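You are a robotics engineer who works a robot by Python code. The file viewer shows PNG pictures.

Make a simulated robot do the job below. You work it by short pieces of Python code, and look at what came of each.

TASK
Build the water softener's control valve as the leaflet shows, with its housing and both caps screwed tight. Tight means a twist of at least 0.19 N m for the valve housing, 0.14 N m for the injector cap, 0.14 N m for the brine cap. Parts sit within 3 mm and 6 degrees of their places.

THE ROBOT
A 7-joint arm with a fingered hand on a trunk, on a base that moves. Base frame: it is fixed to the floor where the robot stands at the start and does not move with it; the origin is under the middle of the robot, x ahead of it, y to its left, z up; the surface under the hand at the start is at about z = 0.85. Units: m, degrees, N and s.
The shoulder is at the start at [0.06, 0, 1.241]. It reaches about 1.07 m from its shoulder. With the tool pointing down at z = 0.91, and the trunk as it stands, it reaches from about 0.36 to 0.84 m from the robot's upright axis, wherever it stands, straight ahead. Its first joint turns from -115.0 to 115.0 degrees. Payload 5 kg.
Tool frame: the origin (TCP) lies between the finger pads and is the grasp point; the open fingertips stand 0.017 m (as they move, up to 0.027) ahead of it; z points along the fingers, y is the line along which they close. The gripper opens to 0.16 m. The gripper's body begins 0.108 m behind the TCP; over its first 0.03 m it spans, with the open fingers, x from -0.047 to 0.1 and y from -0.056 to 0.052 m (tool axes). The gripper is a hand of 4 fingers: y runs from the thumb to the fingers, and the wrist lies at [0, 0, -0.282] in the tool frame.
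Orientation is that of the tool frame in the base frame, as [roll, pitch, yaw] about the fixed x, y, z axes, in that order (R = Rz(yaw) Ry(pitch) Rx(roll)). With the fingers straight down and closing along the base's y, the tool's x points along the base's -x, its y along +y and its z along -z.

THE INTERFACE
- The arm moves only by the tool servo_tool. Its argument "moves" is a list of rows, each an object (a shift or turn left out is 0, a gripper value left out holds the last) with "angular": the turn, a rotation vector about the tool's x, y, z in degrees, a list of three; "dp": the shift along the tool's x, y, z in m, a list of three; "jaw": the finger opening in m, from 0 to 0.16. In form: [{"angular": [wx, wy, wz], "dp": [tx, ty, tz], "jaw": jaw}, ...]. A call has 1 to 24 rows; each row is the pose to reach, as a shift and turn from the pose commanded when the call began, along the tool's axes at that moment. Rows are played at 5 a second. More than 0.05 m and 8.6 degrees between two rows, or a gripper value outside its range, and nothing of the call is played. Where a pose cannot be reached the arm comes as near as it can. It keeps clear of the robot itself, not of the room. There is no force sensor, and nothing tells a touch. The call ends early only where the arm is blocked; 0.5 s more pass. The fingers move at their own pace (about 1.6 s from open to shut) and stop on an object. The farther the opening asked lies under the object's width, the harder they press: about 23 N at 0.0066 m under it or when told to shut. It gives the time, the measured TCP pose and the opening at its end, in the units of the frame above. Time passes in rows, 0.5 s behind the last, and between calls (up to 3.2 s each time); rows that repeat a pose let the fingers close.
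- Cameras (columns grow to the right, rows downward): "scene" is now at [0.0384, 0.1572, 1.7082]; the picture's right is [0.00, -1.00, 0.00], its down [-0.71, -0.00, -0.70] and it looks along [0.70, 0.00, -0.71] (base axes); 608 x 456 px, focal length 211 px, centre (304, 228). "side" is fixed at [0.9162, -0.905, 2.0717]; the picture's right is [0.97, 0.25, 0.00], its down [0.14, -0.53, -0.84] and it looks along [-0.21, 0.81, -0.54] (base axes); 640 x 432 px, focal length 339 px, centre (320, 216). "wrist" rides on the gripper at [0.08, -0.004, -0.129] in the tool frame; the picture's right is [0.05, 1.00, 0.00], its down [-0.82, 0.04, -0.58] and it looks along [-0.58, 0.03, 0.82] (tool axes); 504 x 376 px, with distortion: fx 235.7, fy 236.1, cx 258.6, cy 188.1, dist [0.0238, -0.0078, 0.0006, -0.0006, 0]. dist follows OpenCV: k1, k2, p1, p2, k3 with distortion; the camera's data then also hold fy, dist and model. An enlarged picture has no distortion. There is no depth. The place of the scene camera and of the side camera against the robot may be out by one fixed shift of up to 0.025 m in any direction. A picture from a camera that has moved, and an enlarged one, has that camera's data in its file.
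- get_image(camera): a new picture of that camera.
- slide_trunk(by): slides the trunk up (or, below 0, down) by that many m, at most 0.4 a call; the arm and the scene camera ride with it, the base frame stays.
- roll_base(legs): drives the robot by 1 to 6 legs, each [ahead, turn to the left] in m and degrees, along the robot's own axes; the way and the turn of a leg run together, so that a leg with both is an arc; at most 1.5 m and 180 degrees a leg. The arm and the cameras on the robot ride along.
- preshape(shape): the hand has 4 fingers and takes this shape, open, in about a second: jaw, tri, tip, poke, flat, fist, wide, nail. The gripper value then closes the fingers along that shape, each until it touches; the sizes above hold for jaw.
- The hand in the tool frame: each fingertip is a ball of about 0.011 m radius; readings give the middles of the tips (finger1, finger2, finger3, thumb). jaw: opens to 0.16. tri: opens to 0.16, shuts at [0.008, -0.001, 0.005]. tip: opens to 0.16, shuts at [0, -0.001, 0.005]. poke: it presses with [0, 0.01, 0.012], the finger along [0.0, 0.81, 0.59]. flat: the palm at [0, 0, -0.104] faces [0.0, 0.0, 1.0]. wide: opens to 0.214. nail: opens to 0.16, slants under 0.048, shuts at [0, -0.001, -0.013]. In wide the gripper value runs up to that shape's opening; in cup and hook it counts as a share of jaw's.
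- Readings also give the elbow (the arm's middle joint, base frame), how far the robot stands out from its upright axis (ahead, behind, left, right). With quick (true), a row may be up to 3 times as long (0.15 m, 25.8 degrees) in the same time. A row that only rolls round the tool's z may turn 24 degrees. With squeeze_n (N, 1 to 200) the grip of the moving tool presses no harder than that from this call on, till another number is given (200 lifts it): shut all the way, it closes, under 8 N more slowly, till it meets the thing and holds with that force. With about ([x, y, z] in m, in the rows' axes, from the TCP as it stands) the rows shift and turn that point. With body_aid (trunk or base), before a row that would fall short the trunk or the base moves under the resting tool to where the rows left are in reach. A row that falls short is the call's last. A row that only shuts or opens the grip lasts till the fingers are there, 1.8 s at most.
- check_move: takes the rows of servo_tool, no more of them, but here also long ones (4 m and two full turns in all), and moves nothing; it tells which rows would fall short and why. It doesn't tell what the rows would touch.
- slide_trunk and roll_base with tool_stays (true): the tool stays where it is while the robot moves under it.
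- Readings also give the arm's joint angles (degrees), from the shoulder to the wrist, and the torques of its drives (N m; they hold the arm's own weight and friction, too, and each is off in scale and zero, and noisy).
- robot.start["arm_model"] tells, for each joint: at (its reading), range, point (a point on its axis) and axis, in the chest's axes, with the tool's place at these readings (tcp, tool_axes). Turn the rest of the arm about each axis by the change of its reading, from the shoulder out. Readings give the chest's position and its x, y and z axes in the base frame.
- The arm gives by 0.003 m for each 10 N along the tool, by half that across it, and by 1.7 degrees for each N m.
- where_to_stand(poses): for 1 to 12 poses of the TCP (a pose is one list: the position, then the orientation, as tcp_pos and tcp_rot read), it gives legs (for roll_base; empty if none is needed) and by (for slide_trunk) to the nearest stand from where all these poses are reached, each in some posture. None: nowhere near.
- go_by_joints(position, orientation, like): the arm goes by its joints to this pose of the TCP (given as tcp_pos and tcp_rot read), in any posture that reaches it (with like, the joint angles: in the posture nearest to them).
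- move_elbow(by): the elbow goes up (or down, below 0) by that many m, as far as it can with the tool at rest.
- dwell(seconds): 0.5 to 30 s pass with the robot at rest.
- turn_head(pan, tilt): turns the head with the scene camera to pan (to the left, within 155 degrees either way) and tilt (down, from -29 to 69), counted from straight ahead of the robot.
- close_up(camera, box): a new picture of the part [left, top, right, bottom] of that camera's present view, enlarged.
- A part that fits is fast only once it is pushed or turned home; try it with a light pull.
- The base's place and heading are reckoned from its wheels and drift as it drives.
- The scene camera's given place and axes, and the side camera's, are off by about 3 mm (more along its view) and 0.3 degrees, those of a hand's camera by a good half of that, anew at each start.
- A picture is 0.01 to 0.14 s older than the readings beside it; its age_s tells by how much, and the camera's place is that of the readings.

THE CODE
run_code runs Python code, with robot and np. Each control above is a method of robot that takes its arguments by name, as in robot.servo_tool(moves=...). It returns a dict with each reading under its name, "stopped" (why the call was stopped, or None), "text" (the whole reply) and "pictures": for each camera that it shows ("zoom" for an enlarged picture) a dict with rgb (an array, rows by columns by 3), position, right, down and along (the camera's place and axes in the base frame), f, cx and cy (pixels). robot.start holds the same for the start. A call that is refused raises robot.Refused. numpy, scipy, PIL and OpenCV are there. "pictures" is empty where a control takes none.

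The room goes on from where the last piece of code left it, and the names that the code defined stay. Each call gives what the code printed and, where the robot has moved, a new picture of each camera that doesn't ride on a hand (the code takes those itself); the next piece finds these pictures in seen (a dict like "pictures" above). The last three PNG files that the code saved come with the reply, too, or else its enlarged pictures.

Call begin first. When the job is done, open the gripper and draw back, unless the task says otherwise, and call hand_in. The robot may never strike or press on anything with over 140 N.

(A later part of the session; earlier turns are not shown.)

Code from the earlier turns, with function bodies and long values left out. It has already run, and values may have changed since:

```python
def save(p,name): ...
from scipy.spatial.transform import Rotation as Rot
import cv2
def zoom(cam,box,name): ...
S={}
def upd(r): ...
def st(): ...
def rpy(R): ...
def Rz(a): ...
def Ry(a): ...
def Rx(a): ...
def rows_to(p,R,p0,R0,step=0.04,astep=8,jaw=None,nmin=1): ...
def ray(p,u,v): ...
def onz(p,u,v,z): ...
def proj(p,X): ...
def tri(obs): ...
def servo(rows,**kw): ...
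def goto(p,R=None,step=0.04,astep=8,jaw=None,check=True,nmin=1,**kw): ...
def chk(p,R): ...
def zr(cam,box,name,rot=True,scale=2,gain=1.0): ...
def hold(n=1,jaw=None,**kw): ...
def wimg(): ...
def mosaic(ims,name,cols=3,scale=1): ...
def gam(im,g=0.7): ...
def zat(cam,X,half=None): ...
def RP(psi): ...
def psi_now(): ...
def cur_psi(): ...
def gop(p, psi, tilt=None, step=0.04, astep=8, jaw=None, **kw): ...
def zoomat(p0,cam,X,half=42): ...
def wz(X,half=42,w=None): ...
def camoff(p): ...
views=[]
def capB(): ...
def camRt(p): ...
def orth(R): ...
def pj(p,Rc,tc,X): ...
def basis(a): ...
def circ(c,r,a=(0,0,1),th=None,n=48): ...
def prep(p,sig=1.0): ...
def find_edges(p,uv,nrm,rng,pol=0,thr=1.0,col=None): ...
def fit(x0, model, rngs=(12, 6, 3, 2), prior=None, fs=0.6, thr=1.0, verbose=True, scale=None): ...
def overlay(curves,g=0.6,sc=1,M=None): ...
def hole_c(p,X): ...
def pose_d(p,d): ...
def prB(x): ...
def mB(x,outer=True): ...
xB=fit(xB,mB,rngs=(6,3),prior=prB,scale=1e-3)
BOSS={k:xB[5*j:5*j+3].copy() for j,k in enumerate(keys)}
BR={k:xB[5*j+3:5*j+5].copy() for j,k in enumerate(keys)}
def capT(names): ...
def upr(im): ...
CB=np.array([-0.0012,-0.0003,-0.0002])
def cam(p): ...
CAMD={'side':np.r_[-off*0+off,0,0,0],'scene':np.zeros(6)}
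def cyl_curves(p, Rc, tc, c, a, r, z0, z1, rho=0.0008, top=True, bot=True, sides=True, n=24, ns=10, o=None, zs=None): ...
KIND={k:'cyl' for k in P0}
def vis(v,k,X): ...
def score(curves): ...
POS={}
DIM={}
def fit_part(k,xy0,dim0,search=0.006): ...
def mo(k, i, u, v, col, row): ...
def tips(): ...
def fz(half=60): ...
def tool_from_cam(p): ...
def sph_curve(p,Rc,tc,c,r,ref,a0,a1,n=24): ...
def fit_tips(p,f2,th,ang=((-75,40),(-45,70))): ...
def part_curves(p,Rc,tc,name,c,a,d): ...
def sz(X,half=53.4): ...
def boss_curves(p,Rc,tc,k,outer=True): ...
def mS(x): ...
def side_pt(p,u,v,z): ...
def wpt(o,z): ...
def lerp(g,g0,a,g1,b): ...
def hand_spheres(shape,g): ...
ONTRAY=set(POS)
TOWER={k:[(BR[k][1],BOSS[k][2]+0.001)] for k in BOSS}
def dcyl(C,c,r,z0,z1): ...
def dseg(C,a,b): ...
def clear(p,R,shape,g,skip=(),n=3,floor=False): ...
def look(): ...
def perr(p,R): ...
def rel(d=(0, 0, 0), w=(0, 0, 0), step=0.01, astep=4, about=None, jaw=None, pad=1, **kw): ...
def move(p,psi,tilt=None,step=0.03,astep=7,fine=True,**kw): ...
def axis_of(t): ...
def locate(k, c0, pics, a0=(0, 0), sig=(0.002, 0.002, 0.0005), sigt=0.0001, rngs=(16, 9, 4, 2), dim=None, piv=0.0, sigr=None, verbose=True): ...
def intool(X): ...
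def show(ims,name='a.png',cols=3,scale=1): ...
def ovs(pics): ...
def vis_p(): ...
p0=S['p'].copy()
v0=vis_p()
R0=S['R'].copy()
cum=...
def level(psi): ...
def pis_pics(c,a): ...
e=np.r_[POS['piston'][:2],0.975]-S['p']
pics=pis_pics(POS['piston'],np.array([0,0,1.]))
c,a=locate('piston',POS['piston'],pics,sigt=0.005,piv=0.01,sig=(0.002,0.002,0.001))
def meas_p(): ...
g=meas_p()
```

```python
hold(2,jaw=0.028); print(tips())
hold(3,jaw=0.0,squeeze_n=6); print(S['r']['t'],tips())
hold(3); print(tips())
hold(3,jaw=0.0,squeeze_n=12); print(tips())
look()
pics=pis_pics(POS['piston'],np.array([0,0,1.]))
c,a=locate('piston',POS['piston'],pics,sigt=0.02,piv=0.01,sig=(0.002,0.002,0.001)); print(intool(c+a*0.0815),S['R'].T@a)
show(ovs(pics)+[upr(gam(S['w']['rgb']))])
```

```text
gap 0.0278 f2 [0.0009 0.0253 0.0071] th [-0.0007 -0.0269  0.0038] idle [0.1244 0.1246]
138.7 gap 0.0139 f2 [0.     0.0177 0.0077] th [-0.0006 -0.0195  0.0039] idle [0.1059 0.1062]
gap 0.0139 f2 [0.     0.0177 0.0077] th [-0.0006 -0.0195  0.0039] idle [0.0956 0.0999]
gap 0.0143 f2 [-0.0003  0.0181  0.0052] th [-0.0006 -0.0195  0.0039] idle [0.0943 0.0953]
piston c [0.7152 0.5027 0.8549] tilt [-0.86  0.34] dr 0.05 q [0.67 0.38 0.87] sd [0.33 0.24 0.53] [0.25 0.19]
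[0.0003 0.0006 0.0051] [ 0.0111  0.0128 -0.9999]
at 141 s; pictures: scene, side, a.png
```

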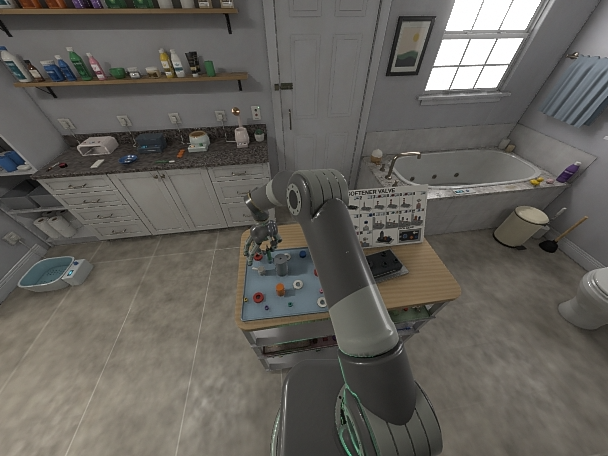

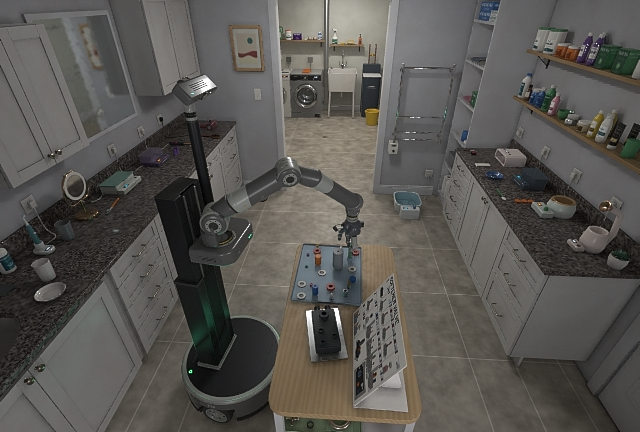

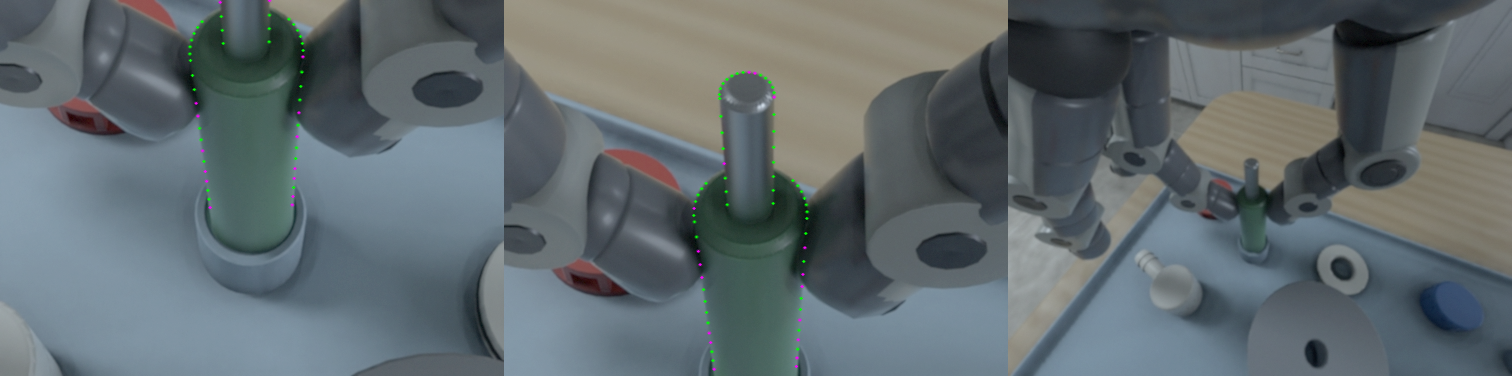

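```python
print(S['r']['fingertips'])
H={}
def sethand(k,c,a): H.update(k=k,c=intool(c),a=S['R'].T@a)
def inhand(): return S['p']+S['R']@H['c'], S['R']@H['a']
sethand('piston',c,a)
rel([0,0,0.03],step=0.005); rel([0,0,0.09],step=0.015); print(tips())
S['pin_bot']=True; S['pin_z0']=0.003
c,a=inhand(); pics=pis_pics(c,a)
c,a=locate('piston',c,pics,a0=a[:2]/a[2],sigt=0.03,piv=0.0815,sig=(0.001,0.001,0.001)); print(intool(c+a*0.0815),S['R'].T@a)
show(ovs(pics)+[upr(gam(S['w']['rgb']))]); ONTRAY.discard('piston')
```

```text
[[0.0302, 0.0943, 0.0043], [-0.0003, 0.0181, 0.0052], [-0.0306, 0.0953, 0.0042], [-0.0006, -0.0195, 0.0039]]
gap 0.0140 f2 [-0.0001  0.019   0.0069] th [-0.0006 -0.0195  0.0039] idle [0.0943 0.0953]
piston c [0.715  0.5009 0.9776] tilt [-1.42  1.48] dr 0.06 q [0.6  0.3  0.94] sd [0.3  0.2  0.49] [0.12 0.09]
[0.0005 0.0006 0.005 ] [ 0.0081  0.0338 -0.9994]
at 144 s; pictures: scene, side, a.png
```

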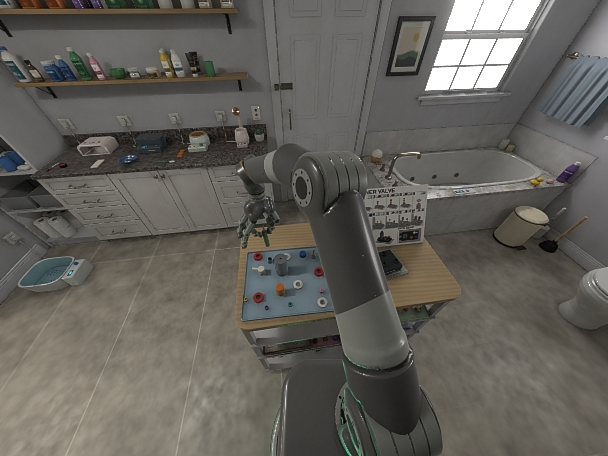

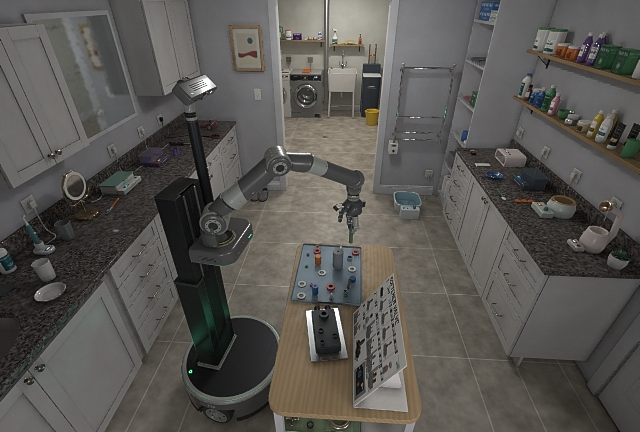

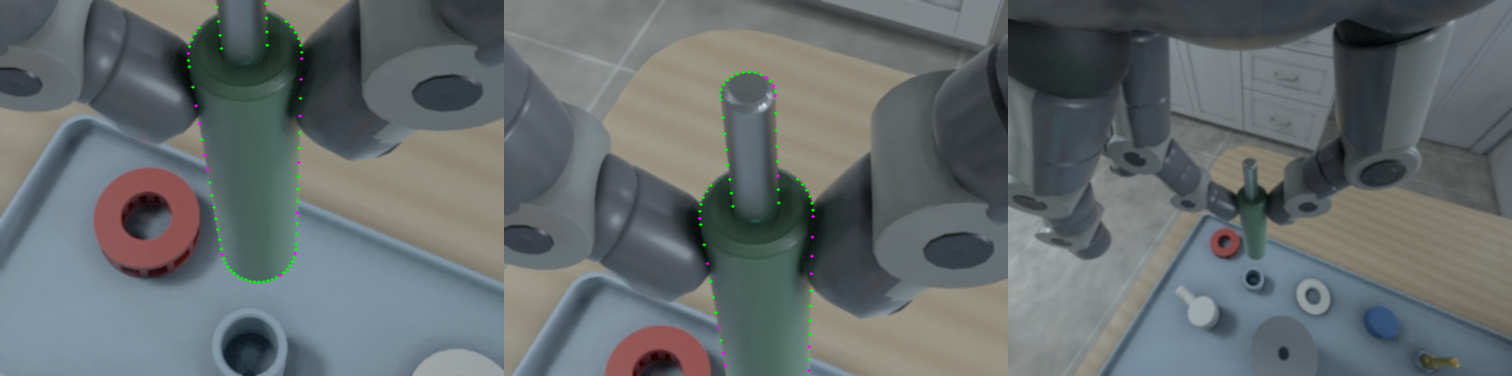

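```python
sethand('piston',c,a)
def cam(p):
    if p.get('cam','wrist')=='wrist':
        d=p.get('d'); return pose_d(p,np.r_[0,0,0,CB]+(d if d is not None else 0))
    return pose_d(p,CAMD[p['cam']])
def occmask(p,extra=True,grow=0.002):
    # where the fingers (and the held part) cover the picture
    Rc,tc=cam(p); Hh,W=p['rgb'].shape[:2]; m=np.zeros((Hh,W),np.uint8)
    f=np.array(S['r']['fingertips']); g=f[1,1]-f[3,1]-0.0228
    Hs,lab=hand_spheres(S['r']['shape'],g)
    keep=[i for i,l in enumerate(lab) if l!='cam' and (p['cam']!='wrist' or l!='palm')]
    Hs=Hs[keep].copy(); lb=[lab[i] for i in keep]
    for n,i in(('f1',0),('f3',2)):
        idx=[j for j,l in enumerate(lb) if l.startswith(n)]; dlt=f[i]-Hs[idx[0],:3]
        for s,j in enumerate(idx): Hs[j,:3]+=dlt*(1-s/len(idx))
    C=S['p']+Hs[:,:3]@S['R'].T; rr=Hs[:,3]+grow
    for X,r in zip(C,rr):
        z=(X-tc)@Rc[:,2]
        if z<0.02: continue
        u,v=pj(p,Rc,tc,X)
        if abs(u)<1e4 and abs(v)<1e4: cv2.circle(m,(int(u),int(v)),int(p['f']*r/z),1,-1)
    if extra and H.get('k'):
        c,a=inhand(); d=DIM[H['k']]; segs=[(d[0],0,d[1])]+([(d[2],d[1],d[3])] if KIND[H['k']]=='pin' else [])
        for r,z0,z1 in segs:
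            P=np.vstack([circ(c+a*z,r+0.001,a,n=24)[0] for z in(z0-0.001,z1+0.001)])
            cv2.fillConvexPoly(m,cv2.convexHull(pj(p,Rc,tc,P).astype(np.int32)),1)
    return m>0
REF={k:(BOSS[k],(lambda p,Rc,tc,k=k: boss_curves(p,Rc,tc,k))) for k in BOSS}
def refcam(names,rngs=(10,5,2),verbose=True,half=None):
    pics=[]
    for k in names:
        X=REF[k][0]; u,v=proj(S['w'],X)
        if not(10<u<494 and 10<v<330): continue
        D=np.linalg.norm(X-S['w']['position']); rr=REF[k][2] if len(REF[k])>2 else BR.get(k,[0,0.02])[1]
        p=wz(X,max(42,236*rr/D*1.55)); p['d']=S['w'].get('d'); p['occ']=occmask(p); p['k']=k; pics.append(p)
    def m(x):
        Rc,tc=pose_d(S['w'],np.r_[0,0,0,CB]+x); return sum([REF[p['k']][1](p,Rc,tc) for p in pics],[])
    x=fit(np.zeros(6),m,rngs=rngs,prior=lambda x:x/np.r_[.0007,.0007,.0007,.001,.001,.001],scale=1e-3,verbose=False)
    S['ovr']=[upr(o) for o in overlay(m(x),M=S['M'])]
    S['w']['d']=x; S['p'],S['R']=tool_from_cam(S['w'])
    if verbose: print('ref',[p['k'] for p in pics],np.round(x*1000,2),'q',np.round(S['q'],2))
def wzd(X,half=42):
    p=wz(X,half); p['d']=S['w'].get('d'); return p
def rot_to_z(a):
    w=np.cross(a,[0,0,1.]); return np.degrees(w/max(np.linalg.norm(w),1e-9)*np.arcsin(np.linalg.norm(w)))
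def carry(cb,psi,step=0.03):
    # bring the held part's base point to cb, upright
    R0=RP(psi); a=R0@H['a']; T=Rot.from_rotvec(rot_to_z(a),degrees=True).as_matrix()
    return move(np.array(cb)-T@R0@H['c'],psi,tilt=T,step=step,fine=False)
def held(pics,piv,sig=0.0006,sigt=0.02,rngs=(12,6,3,2),verbose=True):
    c,a=inhand()
    for p in pics: p['occ']=occmask(p,False,0.0 if p['cam']=='wrist' else 0.002)
    c,a=locate(H['k'],c,pics,a0=a[:2]/a[2],sigt=sigt,piv=piv,sig=(sig,)*3,rngs=rngs,verbose=verbose); sethand(H['k'],c,a); return c,a
def adjust(cb,pad=2,step=0.01,tilt=True):
    c,a=inhand(); return rel(np.array(cb)-c,rot_to_z(a) if tilt else (0,0,0),about=H['c'],pad=pad,step=step)
MT=BOSS['main']+[0,0,0.001]
carry([0.68,0.25,1.0],10); carry(MT+[0,0,0.05],0); carry(MT+[0,0,0.015],0,step=0.015)
refcam(['main','inj','brine','drain'])
c,a=inhand(); pics=[wzd(c+a*0.025,60),wzd(c+a*0.10,70),sz(c+a*0.03)]
c,a=held(pics,0.0815); print('err',(MT-c)*1000)
show(ovs(pics)+S['ovr'],cols=3)
```

```text
at [0.6807 0.2468 1.0841] err [-0.   2.6  2.4] [ 0.06 -0.07  0.26] q [6.4, 26.0, 13.4, 101.8, -21.9, 62.6, -106.0]
at [0.6829 0.0542 1.0504] err [-2.5 -1.8  0.6] [-0.05  0.09 -0.32] q [21.5, 29.7, 6.8, 100.7, -17.8, 59.1, -118.4]
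at [0.6795 0.0529 1.016 ] err [ 0.8 -0.5  0. ] [0.01 0.11 0.1 ] q [21.6, 32.4, 6.7, 102.4, -16.7, 53.9, -116.4]
ref ['main', 'inj', 'brine', 'drain'] [-0.16 -0.36  0.48 -0.07 -0.43  0.39] q [0.59 0.13 0.94]
piston c [0.6791 0.0533 0.929 ] tilt [ 0.37 -0.17] dr 0.12 q [0.44 0.41 0.86] sd [0.17 0.04 0.24] [0.09 0.05]
err [  0.6534  -0.1141 -14.4316]
at 150 s; pictures: scene, side, a.png
```

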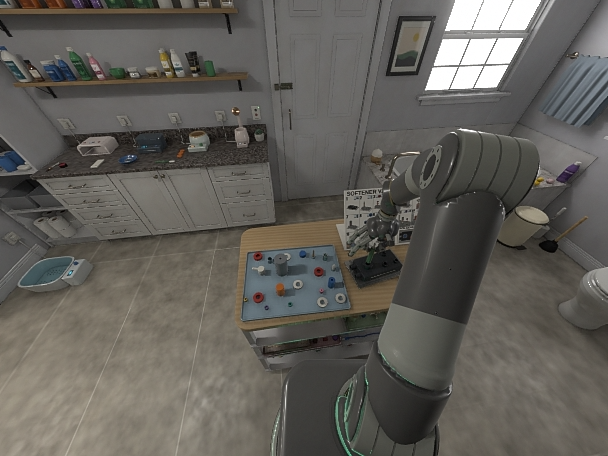

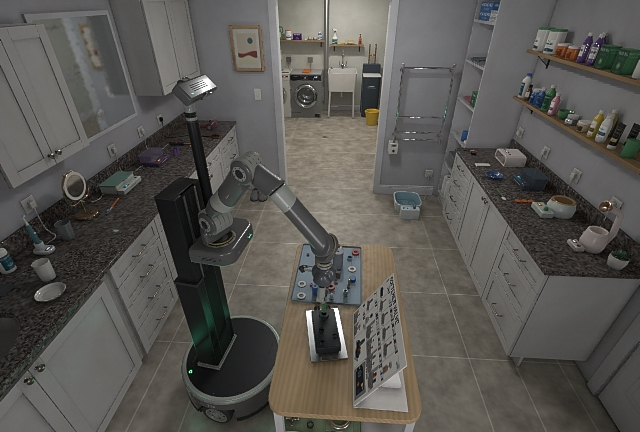

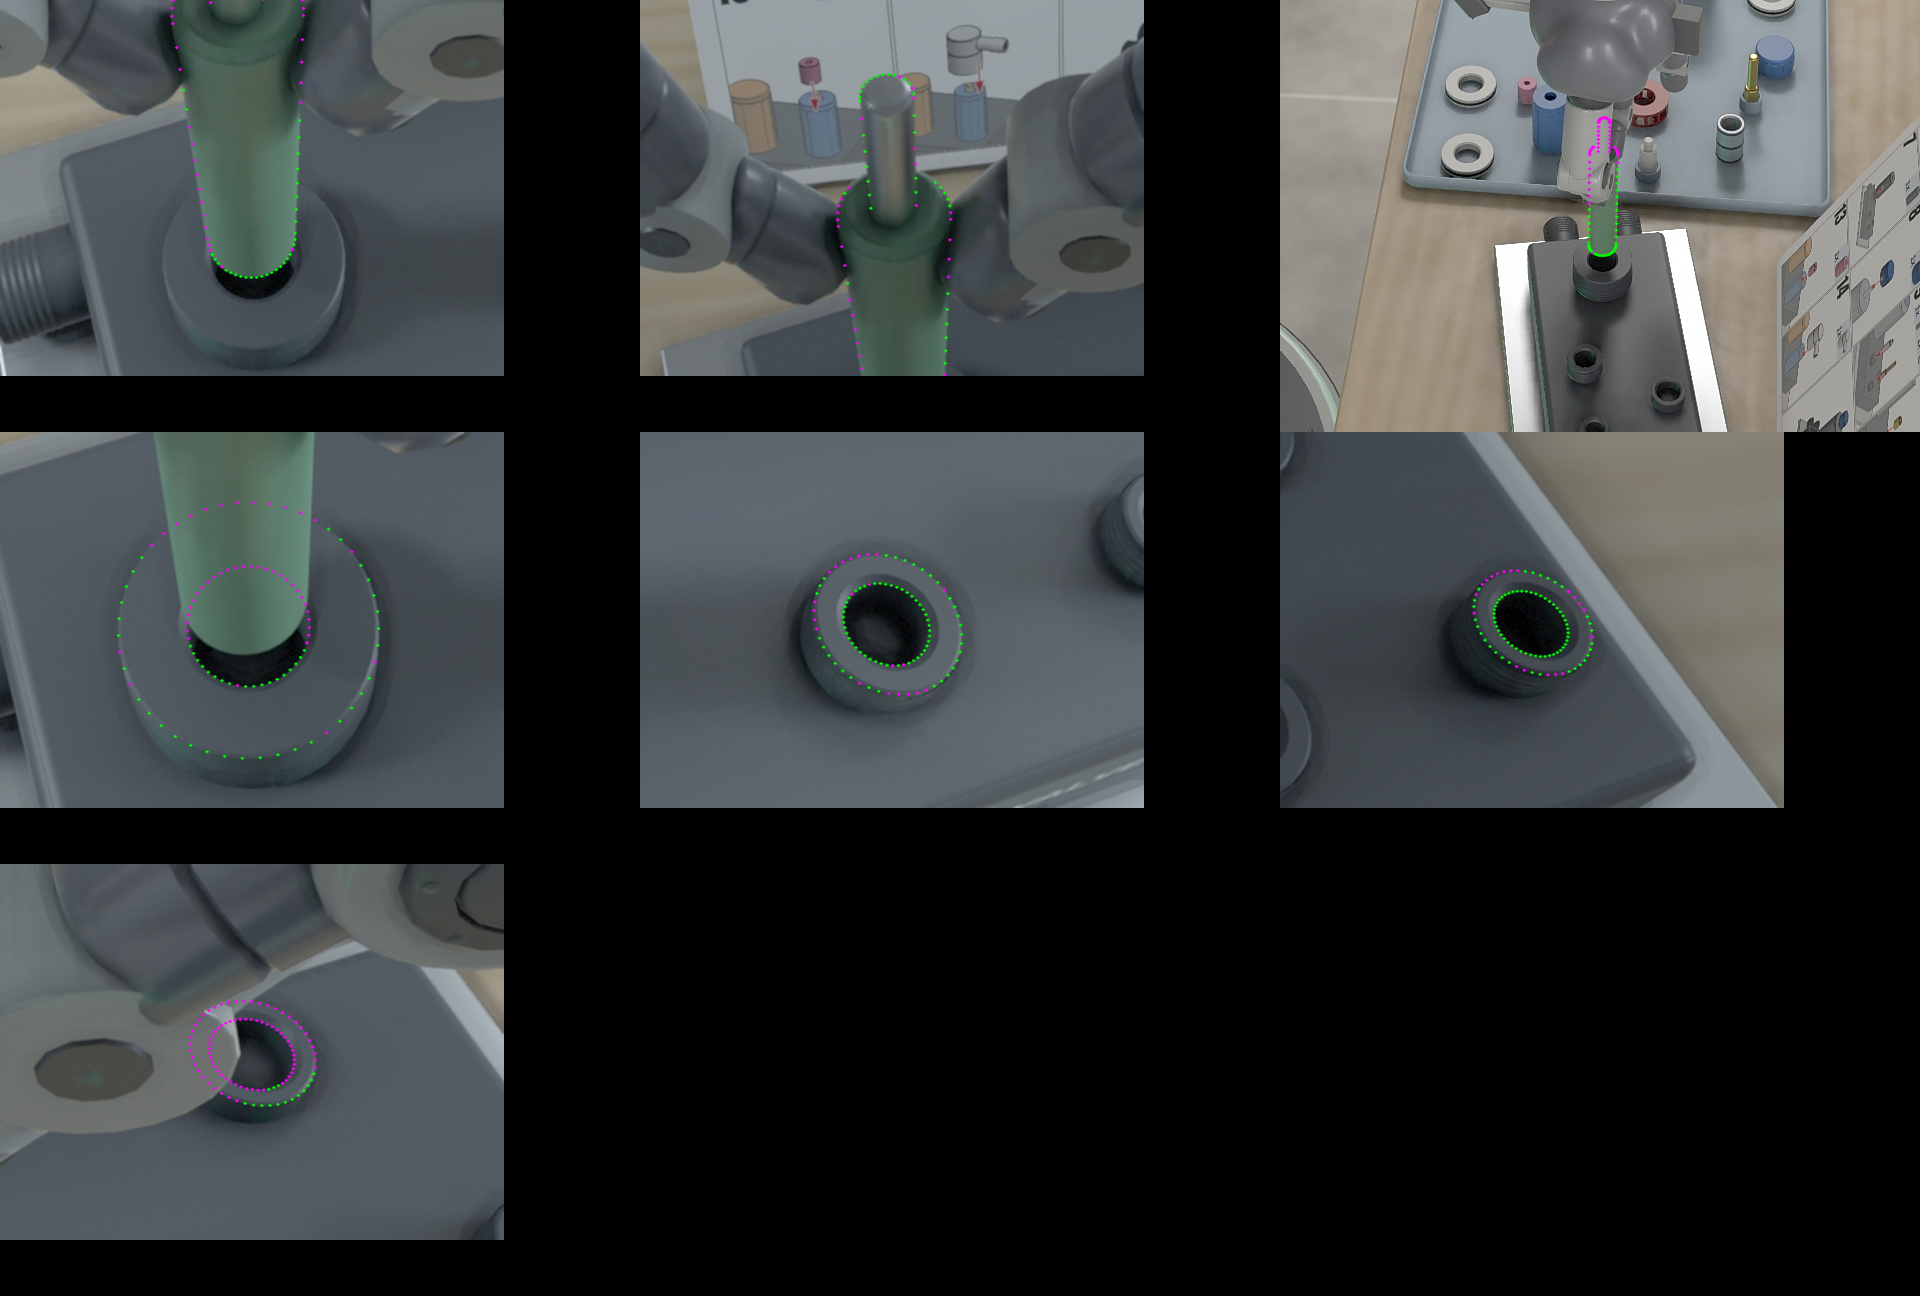

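```python
def crop(im,cx,cy,w=504,h=376): 
    x=int(np.clip(cx-w//2,0,im.shape[1]-w)); y=int(np.clip(cy-h//2,0,im.shape[0]-h)); return im[y:y+h,x:x+w]
def ovs(pics):
    out=[]
    for o,p in zip(S['ov'],pics):
        if p.get('cam')=='wrist': out.append(upr(o))
        else: out.append(cv2.resize(crop(o,o.shape[1]//2,o.shape[0]//2,252,188),None,fx=2,fy=2,interpolation=cv2.INTER_CUBIC))
    return out
def mp():
    refcam(['main','inj','brine'],verbose=False)
    c,a=inhand(); pics=[wzd(c+a*0.035,60),wzd(c+a*0.10,70),sz(c+a*0.03)]
    c,a=held(pics,0.0815); print('  err',np.round((MT-c)*1000,2),'inhand',np.round(H['c']*1000,1),'tq',S['r']['joint torques']); return pics
adjust(MT+[0,0,0.003]); pics=mp(); ims=ovs(pics)
c,a=inhand()
if np.linalg.norm((MT-c)[:2])>0.0003: adjust(MT+[0,0,0.002]); pics=mp(); ims+=ovs(pics)
show(ims)
```

```text
piston c [0.6806 0.0539 0.9164] tilt [ 0.03 -0.34] dr 0.12 q [0.44 0.4  0.79] sd [0.16 0.04 0.21] [0.09 0.05]
  err [-0.83 -0.78 -1.83] inhand [-0.3 -1.9 87.9] tq [-0.82, -28.06, 2.29, -13.46, 0.04, 0.41, 0.23]
piston c [0.6788 0.0528 0.9168] tilt [-0.01  0.37] dr 0.11 q [0.42 0.25 0.87] sd [0.15 0.04 0.2 ] [0.09 0.05]
  err [ 1.01  0.38 -2.28] inhand [-0.4 -2.3 87.8] tq [-0.73, -27.19, 2.77, -13.17, 0.11, 0.33, 0.16]
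at 152 s; pictures: scene, side, a.png
```

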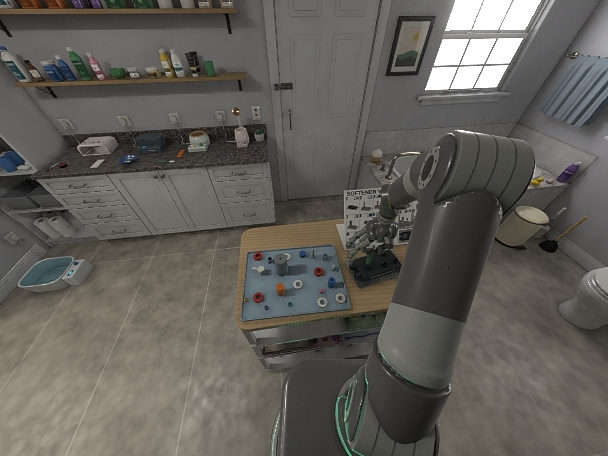

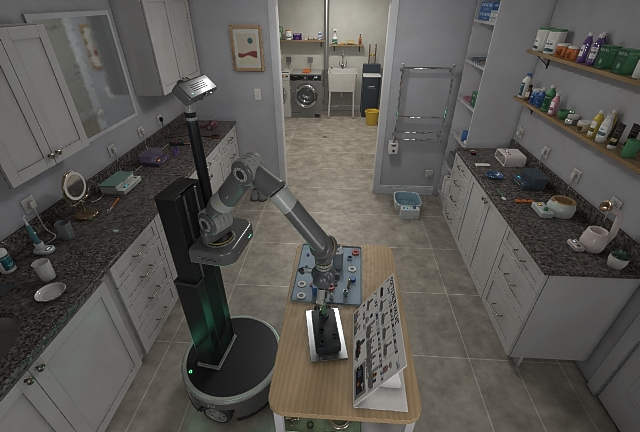

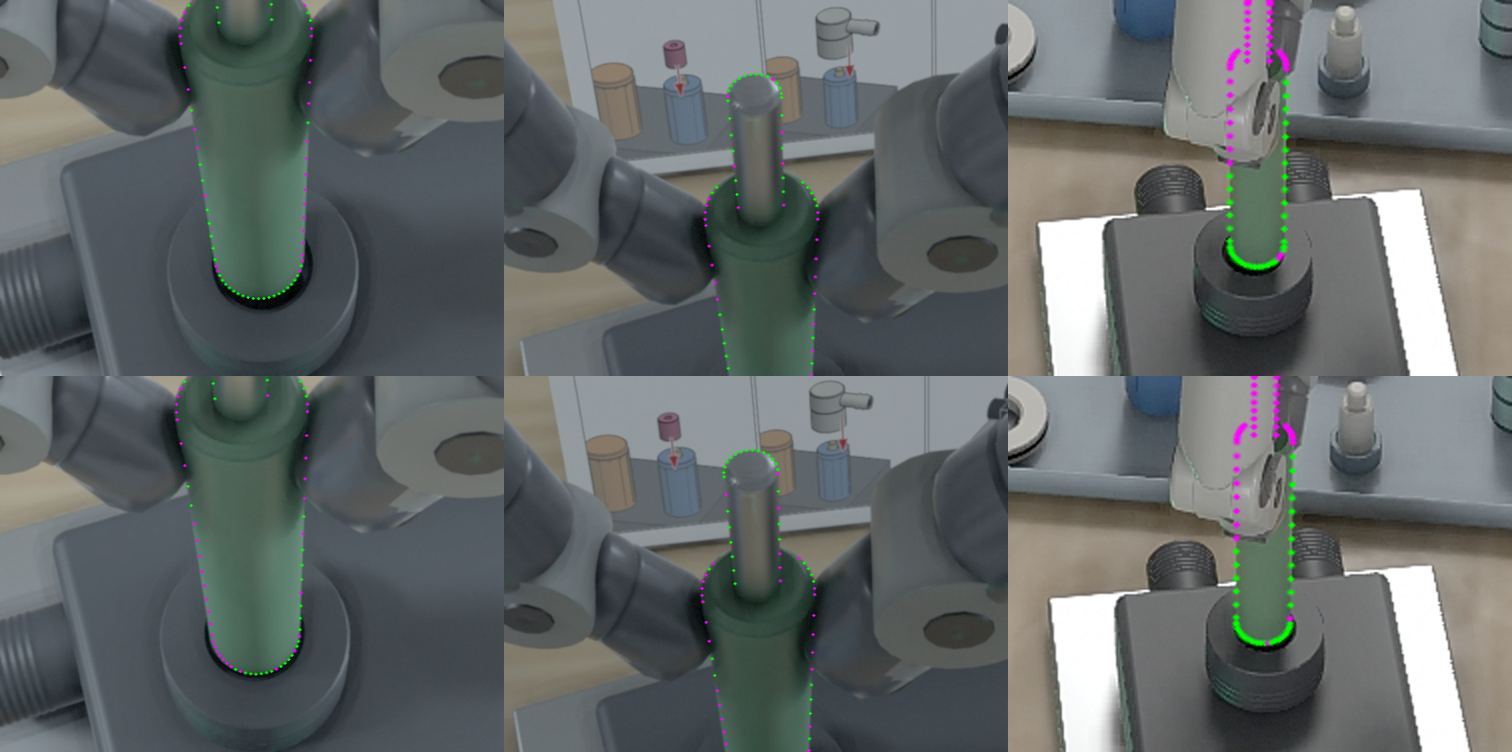

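```python
def nudge(cb,dz=0,gain=0.6,step=0.003,pad=2):
    c,a=inhand(); e=(np.array(cb)-c)*gain; e[2]=dz; return rel(e,step=step,pad=pad)
nudge(MT,-0.001); pics=mp(); ims=ovs(pics)
c,a=inhand()
if np.linalg.norm((MT-c)[:2])<0.0009:
    nudge(MT,-0.005); S['pin_bot']=False; S['pin_z0']=0.025; pics=mp(); ims+=ovs(pics)
show(ims)
```

```text
piston c [0.679  0.0531 0.9156] tilt [-0.03  0.36] dr 0.10 q [0.45 0.25 0.88] sd [0.14 0.03 0.19] [0.09 0.05]
  err [ 0.78  0.07 -1.08] inhand [-0.4 -2.3 87.7] tq [-1.31, -27.13, 3.18, -13.81, 0.06, 0.24, 0.21]
piston c [0.6797 0.0539 0.9108] tilt [-0.35 -0.13] dr 0.03 q [0.3  0.24 0.92] sd [0.22 0.04 0.38] [0.29 0.08]
  err [ 0.05 -0.71  3.78] inhand [-0.8 -1.4 87.6] tq [-0.9, -27.26, 2.87, -13.94, 0.07, 0.24, 0.25]
at 154 s; pictures: scene, side, a.png
```

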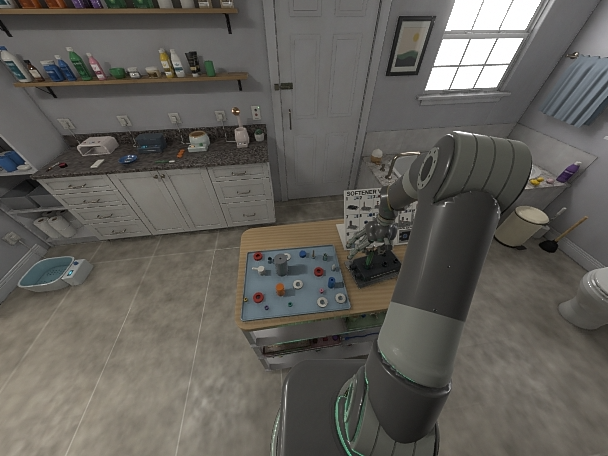

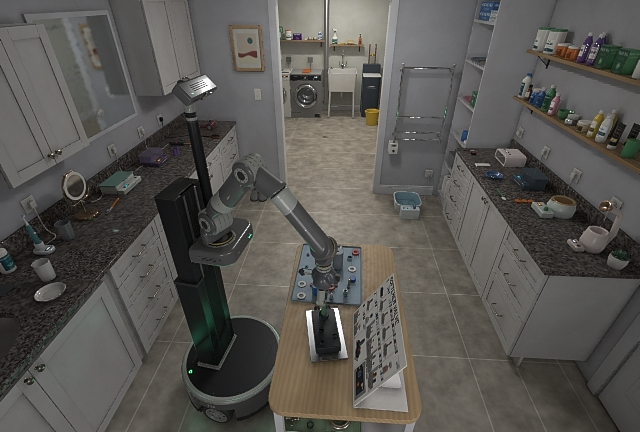

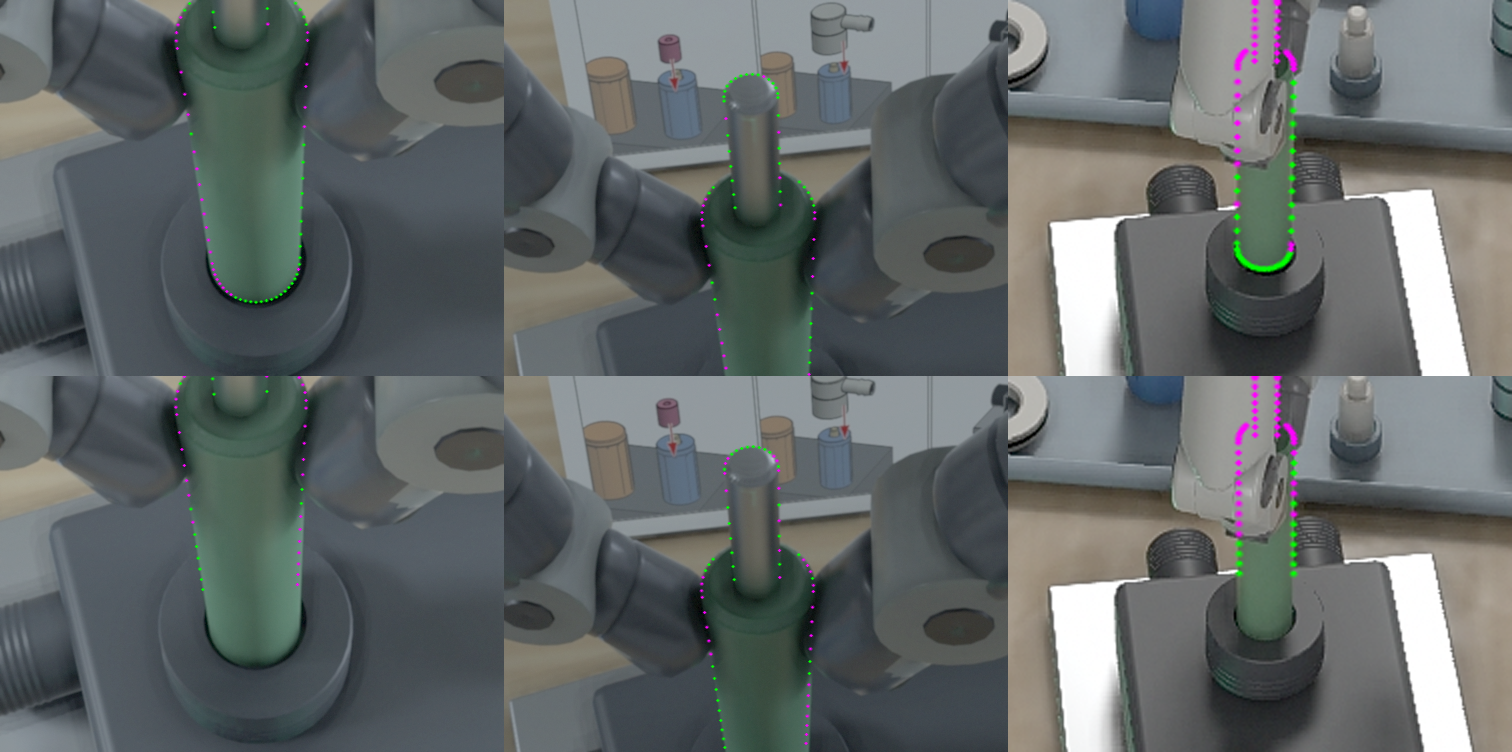

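```python
zprev=inhand()[0][2]
for i,dz in enumerate([-0.006,-0.006,-0.003,-0.002,-0.002,-0.002]):
    S['pin_z0']=min(0.045,S['pin_z0']-dz)
    nudge(MT,dz,gain=0.3); pics=mp(); z=inhand()[0][2]
    if abs(z-zprev)<0.4*abs(dz): print('stalled'); break
    zprev=z
show(ovs(pics))
```

```text
piston c [0.6804 0.0538 0.9051] tilt [-0.43 -0.15] dr 0.04 q [0.36 0.33 0.77] sd [0.22 0.05 0.37] [0.31 0.09]
  err [-0.59 -0.65  9.44] inhand [-1.  -1.4 87.7] tq [-1.16, -27.73, 2.46, -12.86, 0.08, 0.18, 0.27]
piston c [0.6805 0.0536 0.8997] tilt [ 0.11 -0.23] dr 0.03 q [0.31 0.34 0.83] sd [0.21 0.04 0.37] [0.33 0.09]
  err [-0.73 -0.4  14.86] inhand [-0.2 -1.2 87.6] tq [-1.02, -28.31, 2.09, -12.61, 0.01, 0.07, 0.29]
piston c [0.6801 0.0535 0.8962] tilt [-0.32 -0.29] dr 0.02 q [0.29 0.31 0.87] sd [0.22 0.05 0.39] [0.33 0.09]
  err [-0.37 -0.36 18.35] inhand [-0.9 -1.2 87.7] tq [-0.72, -28.19, 2.9, -13.48, 0.12, 0.25, 0.26]
piston c [0.6805 0.0536 0.8953] tilt [-0.16 -0.42] dr 0.01 q [0.31 0.29 0.85] sd [0.2  0.05 0.35] [0.34 0.09]
  err [-0.68 -0.48 19.19] inhand [-0.7 -0.9 87.6] tq [-0.83, -26.42, 3.22, -11.46, 0.11, 0.23, 0.25]
piston c [0.6803 0.0536 0.8953] tilt [ 0.13 -0.46] dr 0.03 q [0.31 0.32 0.82] sd [0.19 0.04 0.38] [0.38 0.09]
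  err [-0.55 -0.41 19.24] inhand [-0.2 -0.8 87.2] tq [-0.85, -24.29, 2.85, -10.24, 0.06, -0.01, 0.19]
stalled
at 158 s; pictures: scene, side, a.png
```

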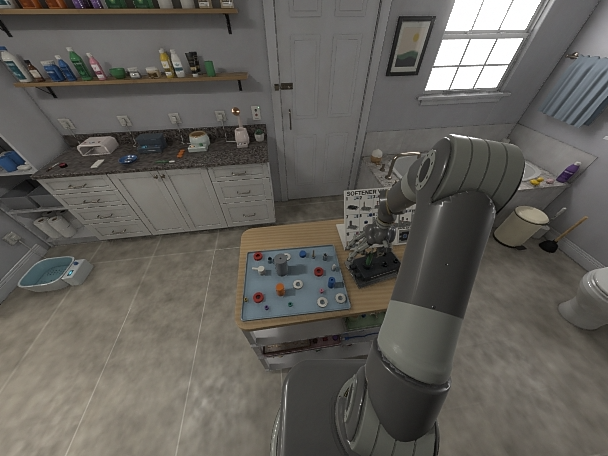

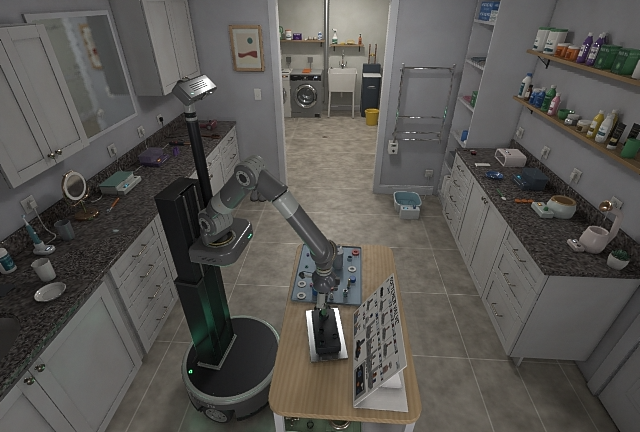

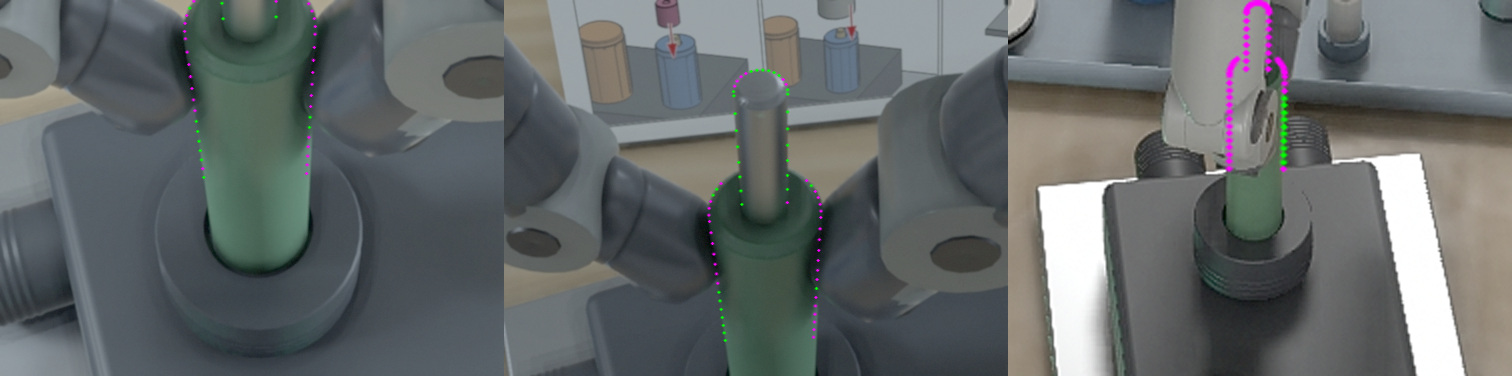

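```python
rel([0,0,-0.003],step=0.0015,pad=3); pics=mp()
rel([0,0,0.005],step=0.0015,pad=3); pics=mp()
rel([0,0,0.003],step=0.0015,pad=3); pics=mp()
show(ovs(pics))
```

```text
piston c [0.6802 0.0536 0.8949] tilt [ 0.1  -0.46] dr 0.01 q [0.31 0.25 0.82] sd [0.19 0.04 0.34] [0.35 0.08]
  err [-0.43 -0.48 19.61] inhand [-0.2 -0.5 86.9] tq [-0.84, -21.82, 2.61, -8.29, -0.07, 0.24, 0.23]
piston c [0.6804 0.0537 0.8953] tilt [-0.67 -0.66] dr 0.01 q [0.33 0.37 0.83] sd [0.21 0.04 0.36] [0.33 0.09]
  err [-0.59 -0.51 19.22] inhand [-1.5 -0.5 87.2] tq [-0.16, -25.41, 3.28, -11.4, -0.02, 0.36, 0.16]
piston c [0.68   0.0537 0.8974] tilt [-0.36 -0.79] dr 0.02 q [0.32 0.4  0.78] sd [0.21 0.05 0.36] [0.33 0.09]
  err [-0.25 -0.51 17.09] inhand [-1.1 -0.4 87.3] tq [-1.01, -27.55, 3.11, -13.69, 0.05, 0.25, 0.34]
at 162 s; pictures: scene, side, a.png
```

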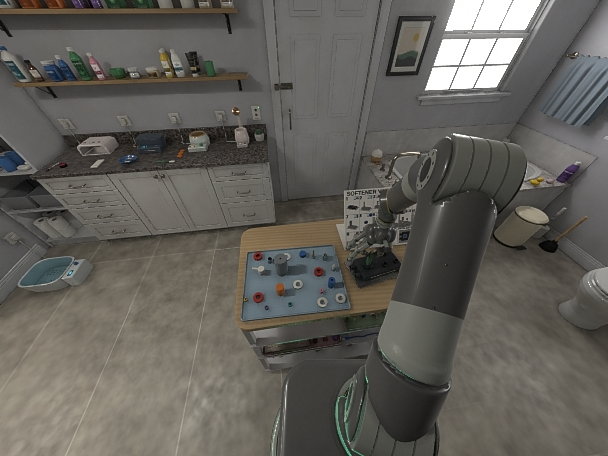

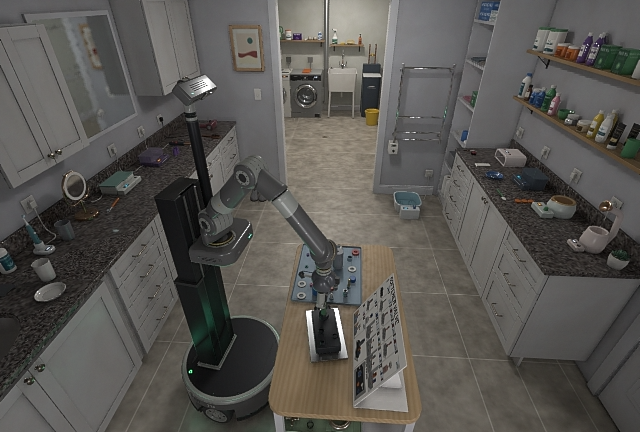

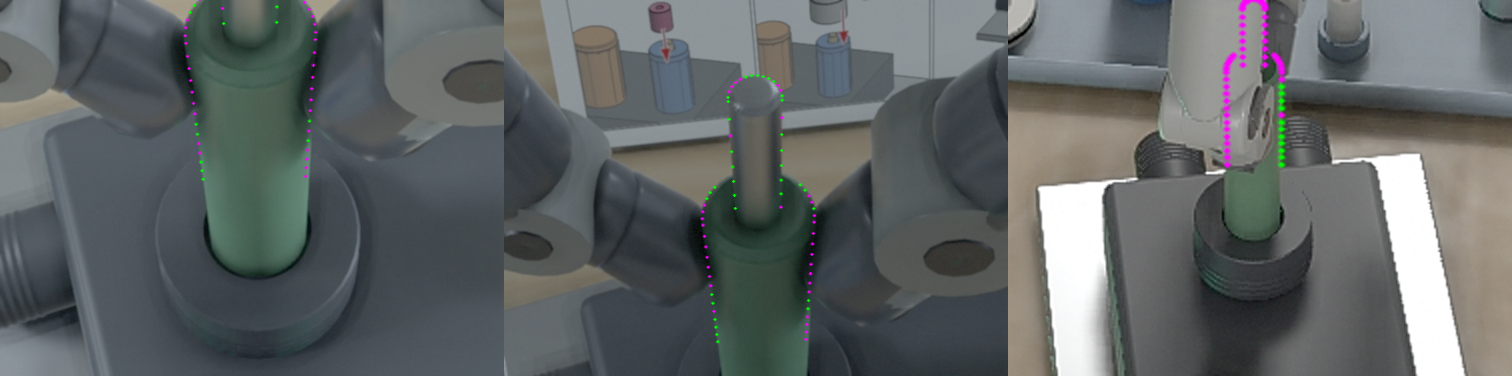

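```python
rel([0,0,-0.0025],step=0.0015,pad=2)
hold(4,jaw=0.04); H.clear(); print(tips())
rel([0,0,0.075],step=0.015)
TOWER['main']=[(0.0216,0.9145),(0.0098,0.989),(0.004,1.0195)]
refcam(['main','inj','brine','drain'])
S['pin_z0']=0.025; S['pin_bot']=False
c0=np.r_[BOSS['main'][:2],0.8952]
pics=[wzd(c0+[0,0,0.07],60),sz(c0+[0,0,0.06])]
c,a=locate('piston',c0,pics,sigt=0.02,piv=0.01,sig=(0.0003,0.0003,0.002)); PIS=(c,a)
ims=ovs(pics)
# body top: near edge of the bosses' feet in the first views
def mz(x):
    out=[]
    for i,v in enumerate(views):
        for k in ['main','inj','drain']:
            Rc,tc=pose_d(v[k],xB[20+6*i:26+6*i]); out+=cyl_curves(v[k],Rc,tc,np.r_[BOSS[k][:2],x[0]],np.array([0,0,1.]),BR[k][1]+x[1],0,0.01,rho=1e-5,top=False,sides=False)
    return out
x=fit([0.8948,0.0004],mz,rngs=(5,3),scale=1e-3); print(x)
show(ims+[upr(o) for o in overlay(mz(x),M=S['M'])[:4]])
```

```text
gap 0.0387 f2 [-0.0001  0.03    0.0066] th [ 0.0004 -0.0328  0.0042] idle [0.1249 0.1257]
ref ['main', 'inj', 'brine', 'drain'] [-0.48 -0.28  0.36  0.12 -0.04 -0.29] q [0.63 0.19 0.93]
piston c [0.6797 0.0527 0.8956] tilt [-0.18  0.18] dr 0.08 q [0.81 0.31 0.79] sd [0.22 0.14 0.32] [0.16 0.09]
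fit: n 297 of 360 med|r| 0.35 inl 0.83
[0.8948 0.    ]
at 166 s; pictures: scene, side, a.png
```

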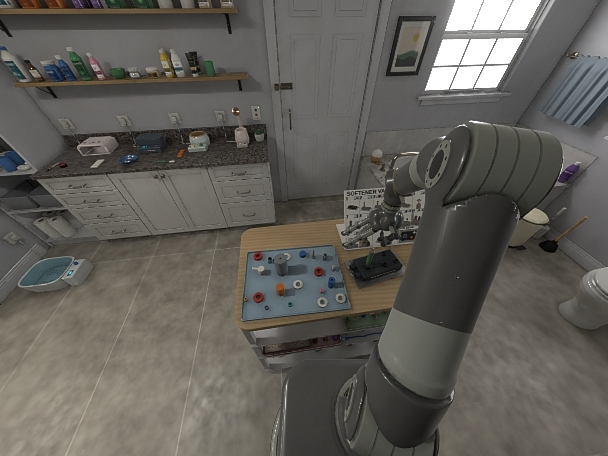

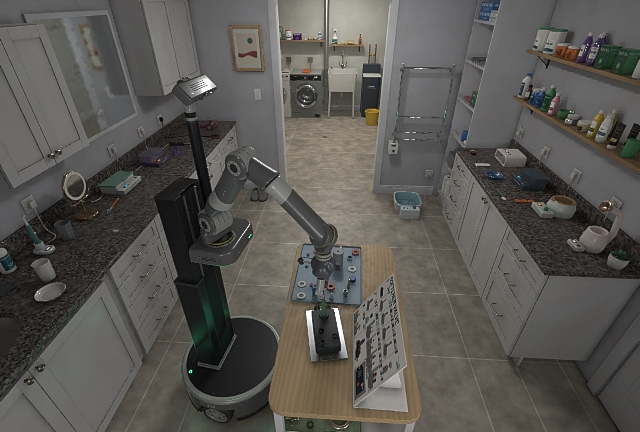

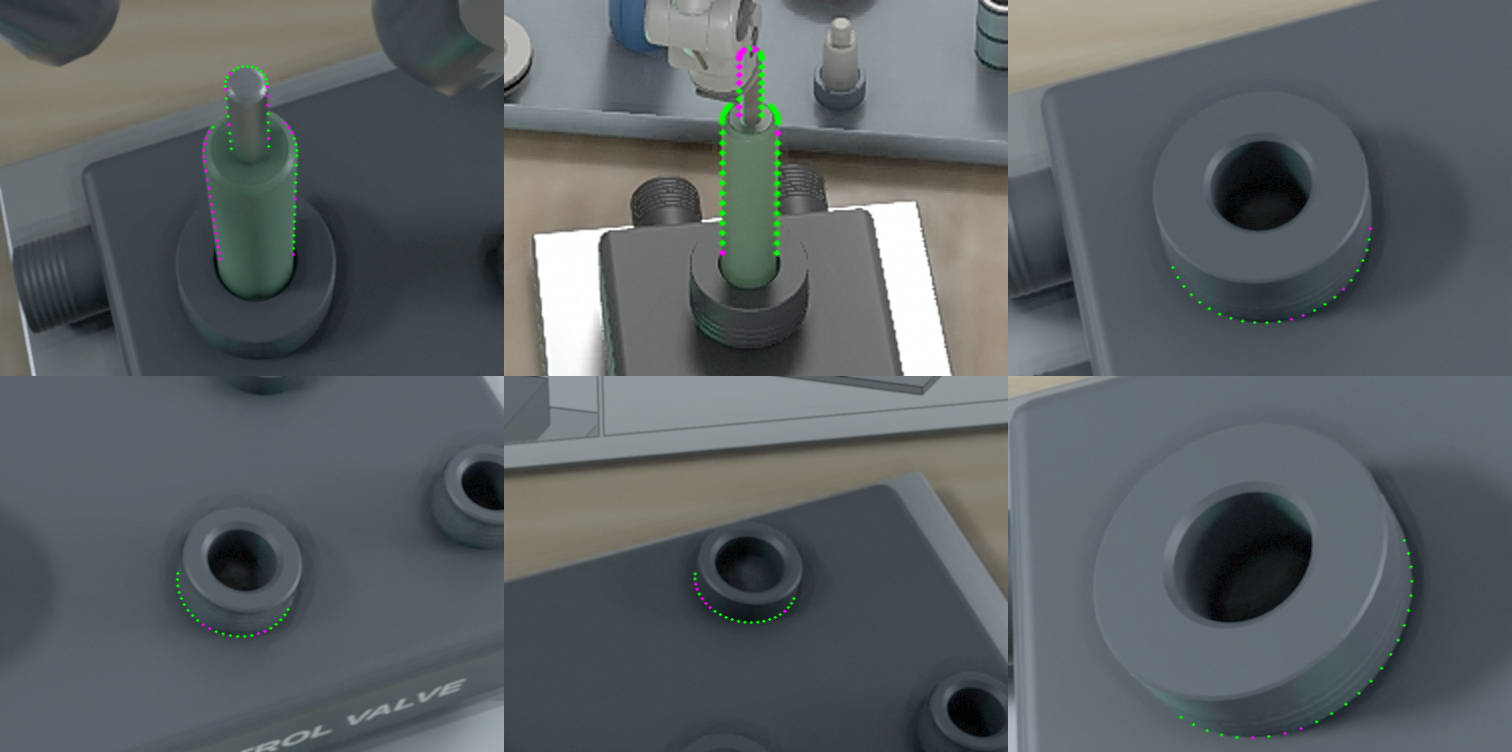

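```python
gop([0.62,0.2,1.07],0); 
for sh in ['tip','nail']:
    if S['r']['shape']!=sh: upd(robot.preshape(shape=sh))
    for j,sq in [(0.047,200),(0.03,200),(0.008,5),(0.003,5),(0.0,5)]:
        hold(4,jaw=j,squeeze_n=sq); hold(4); print(sh,j,S['r']['finger_gap'],S['r']['fingertips'])
```

```text
tip 0.047 0.0463 [[0.0302, 0.1249, -0.0151], [-0.0003, 0.0336, 0.0074], [-0.0289, 0.1257, -0.0151], [0.0001, -0.0362, 0.0042]]
tip 0.03 0.0289 [[0.0298, 0.1218, -0.0133], [0.0001, 0.0243, 0.0063], [-0.0293, 0.124, -0.0149], [0.0, -0.027, 0.004]]
tip 0.008 0.0083 [[0.03, 0.1256, -0.0143], [-0.0002, 0.0149, 0.0056], [-0.0303, 0.1222, -0.0131], [-0.0008, -0.0159, 0.0038]]
tip 0.003 0.0 [[0.0299, 0.1001, 0.0017], [0.0001, 0.0097, 0.0062], [-0.0306, 0.1004, 0.0015], [-0.0009, -0.01, 0.0043]]
tip 0.0 0.0 [[0.0299, 0.1001, 0.0017], [0.0001, 0.0097, 0.0062], [-0.0294, 0.0998, 0.0016], [-0.0009, -0.01, 0.0043]]
nail 0.047 0.0478 [[0.0303, 0.1251, -0.0151], [0.0001, 0.0338, -0.0111], [-0.0302, 0.125, -0.0154], [-0.0005, -0.0362, -0.0139]]
nail 0.03 0.0294 [[0.0303, 0.1251, -0.0151], [0.0, 0.0247, -0.0118], [-0.0302, 0.125, -0.0154], [0.0008, -0.0279, -0.0135]]
nail 0.008 0.0081 [[0.0303, 0.1251, -0.0151], [0.0002, 0.0137, -0.0118], [-0.0296, 0.1239, -0.0148], [0.0001, -0.017, -0.014]]
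nail 0.003 0.0001 [[0.0299, 0.1, 0.0017], [-0.0002, 0.0076, -0.0114], [-0.0304, 0.0995, 0.0017], [0.0004, -0.0112, -0.0137]]
nail 0.0 0.0001 [[0.0299, 0.1, 0.0017], [-0.0002, 0.0076, -0.0114], [-0.0304, 0.0995, 0.0017], [0.0004, -0.0112, -0.0137]]
at 195 s; pictures: scene, side
```

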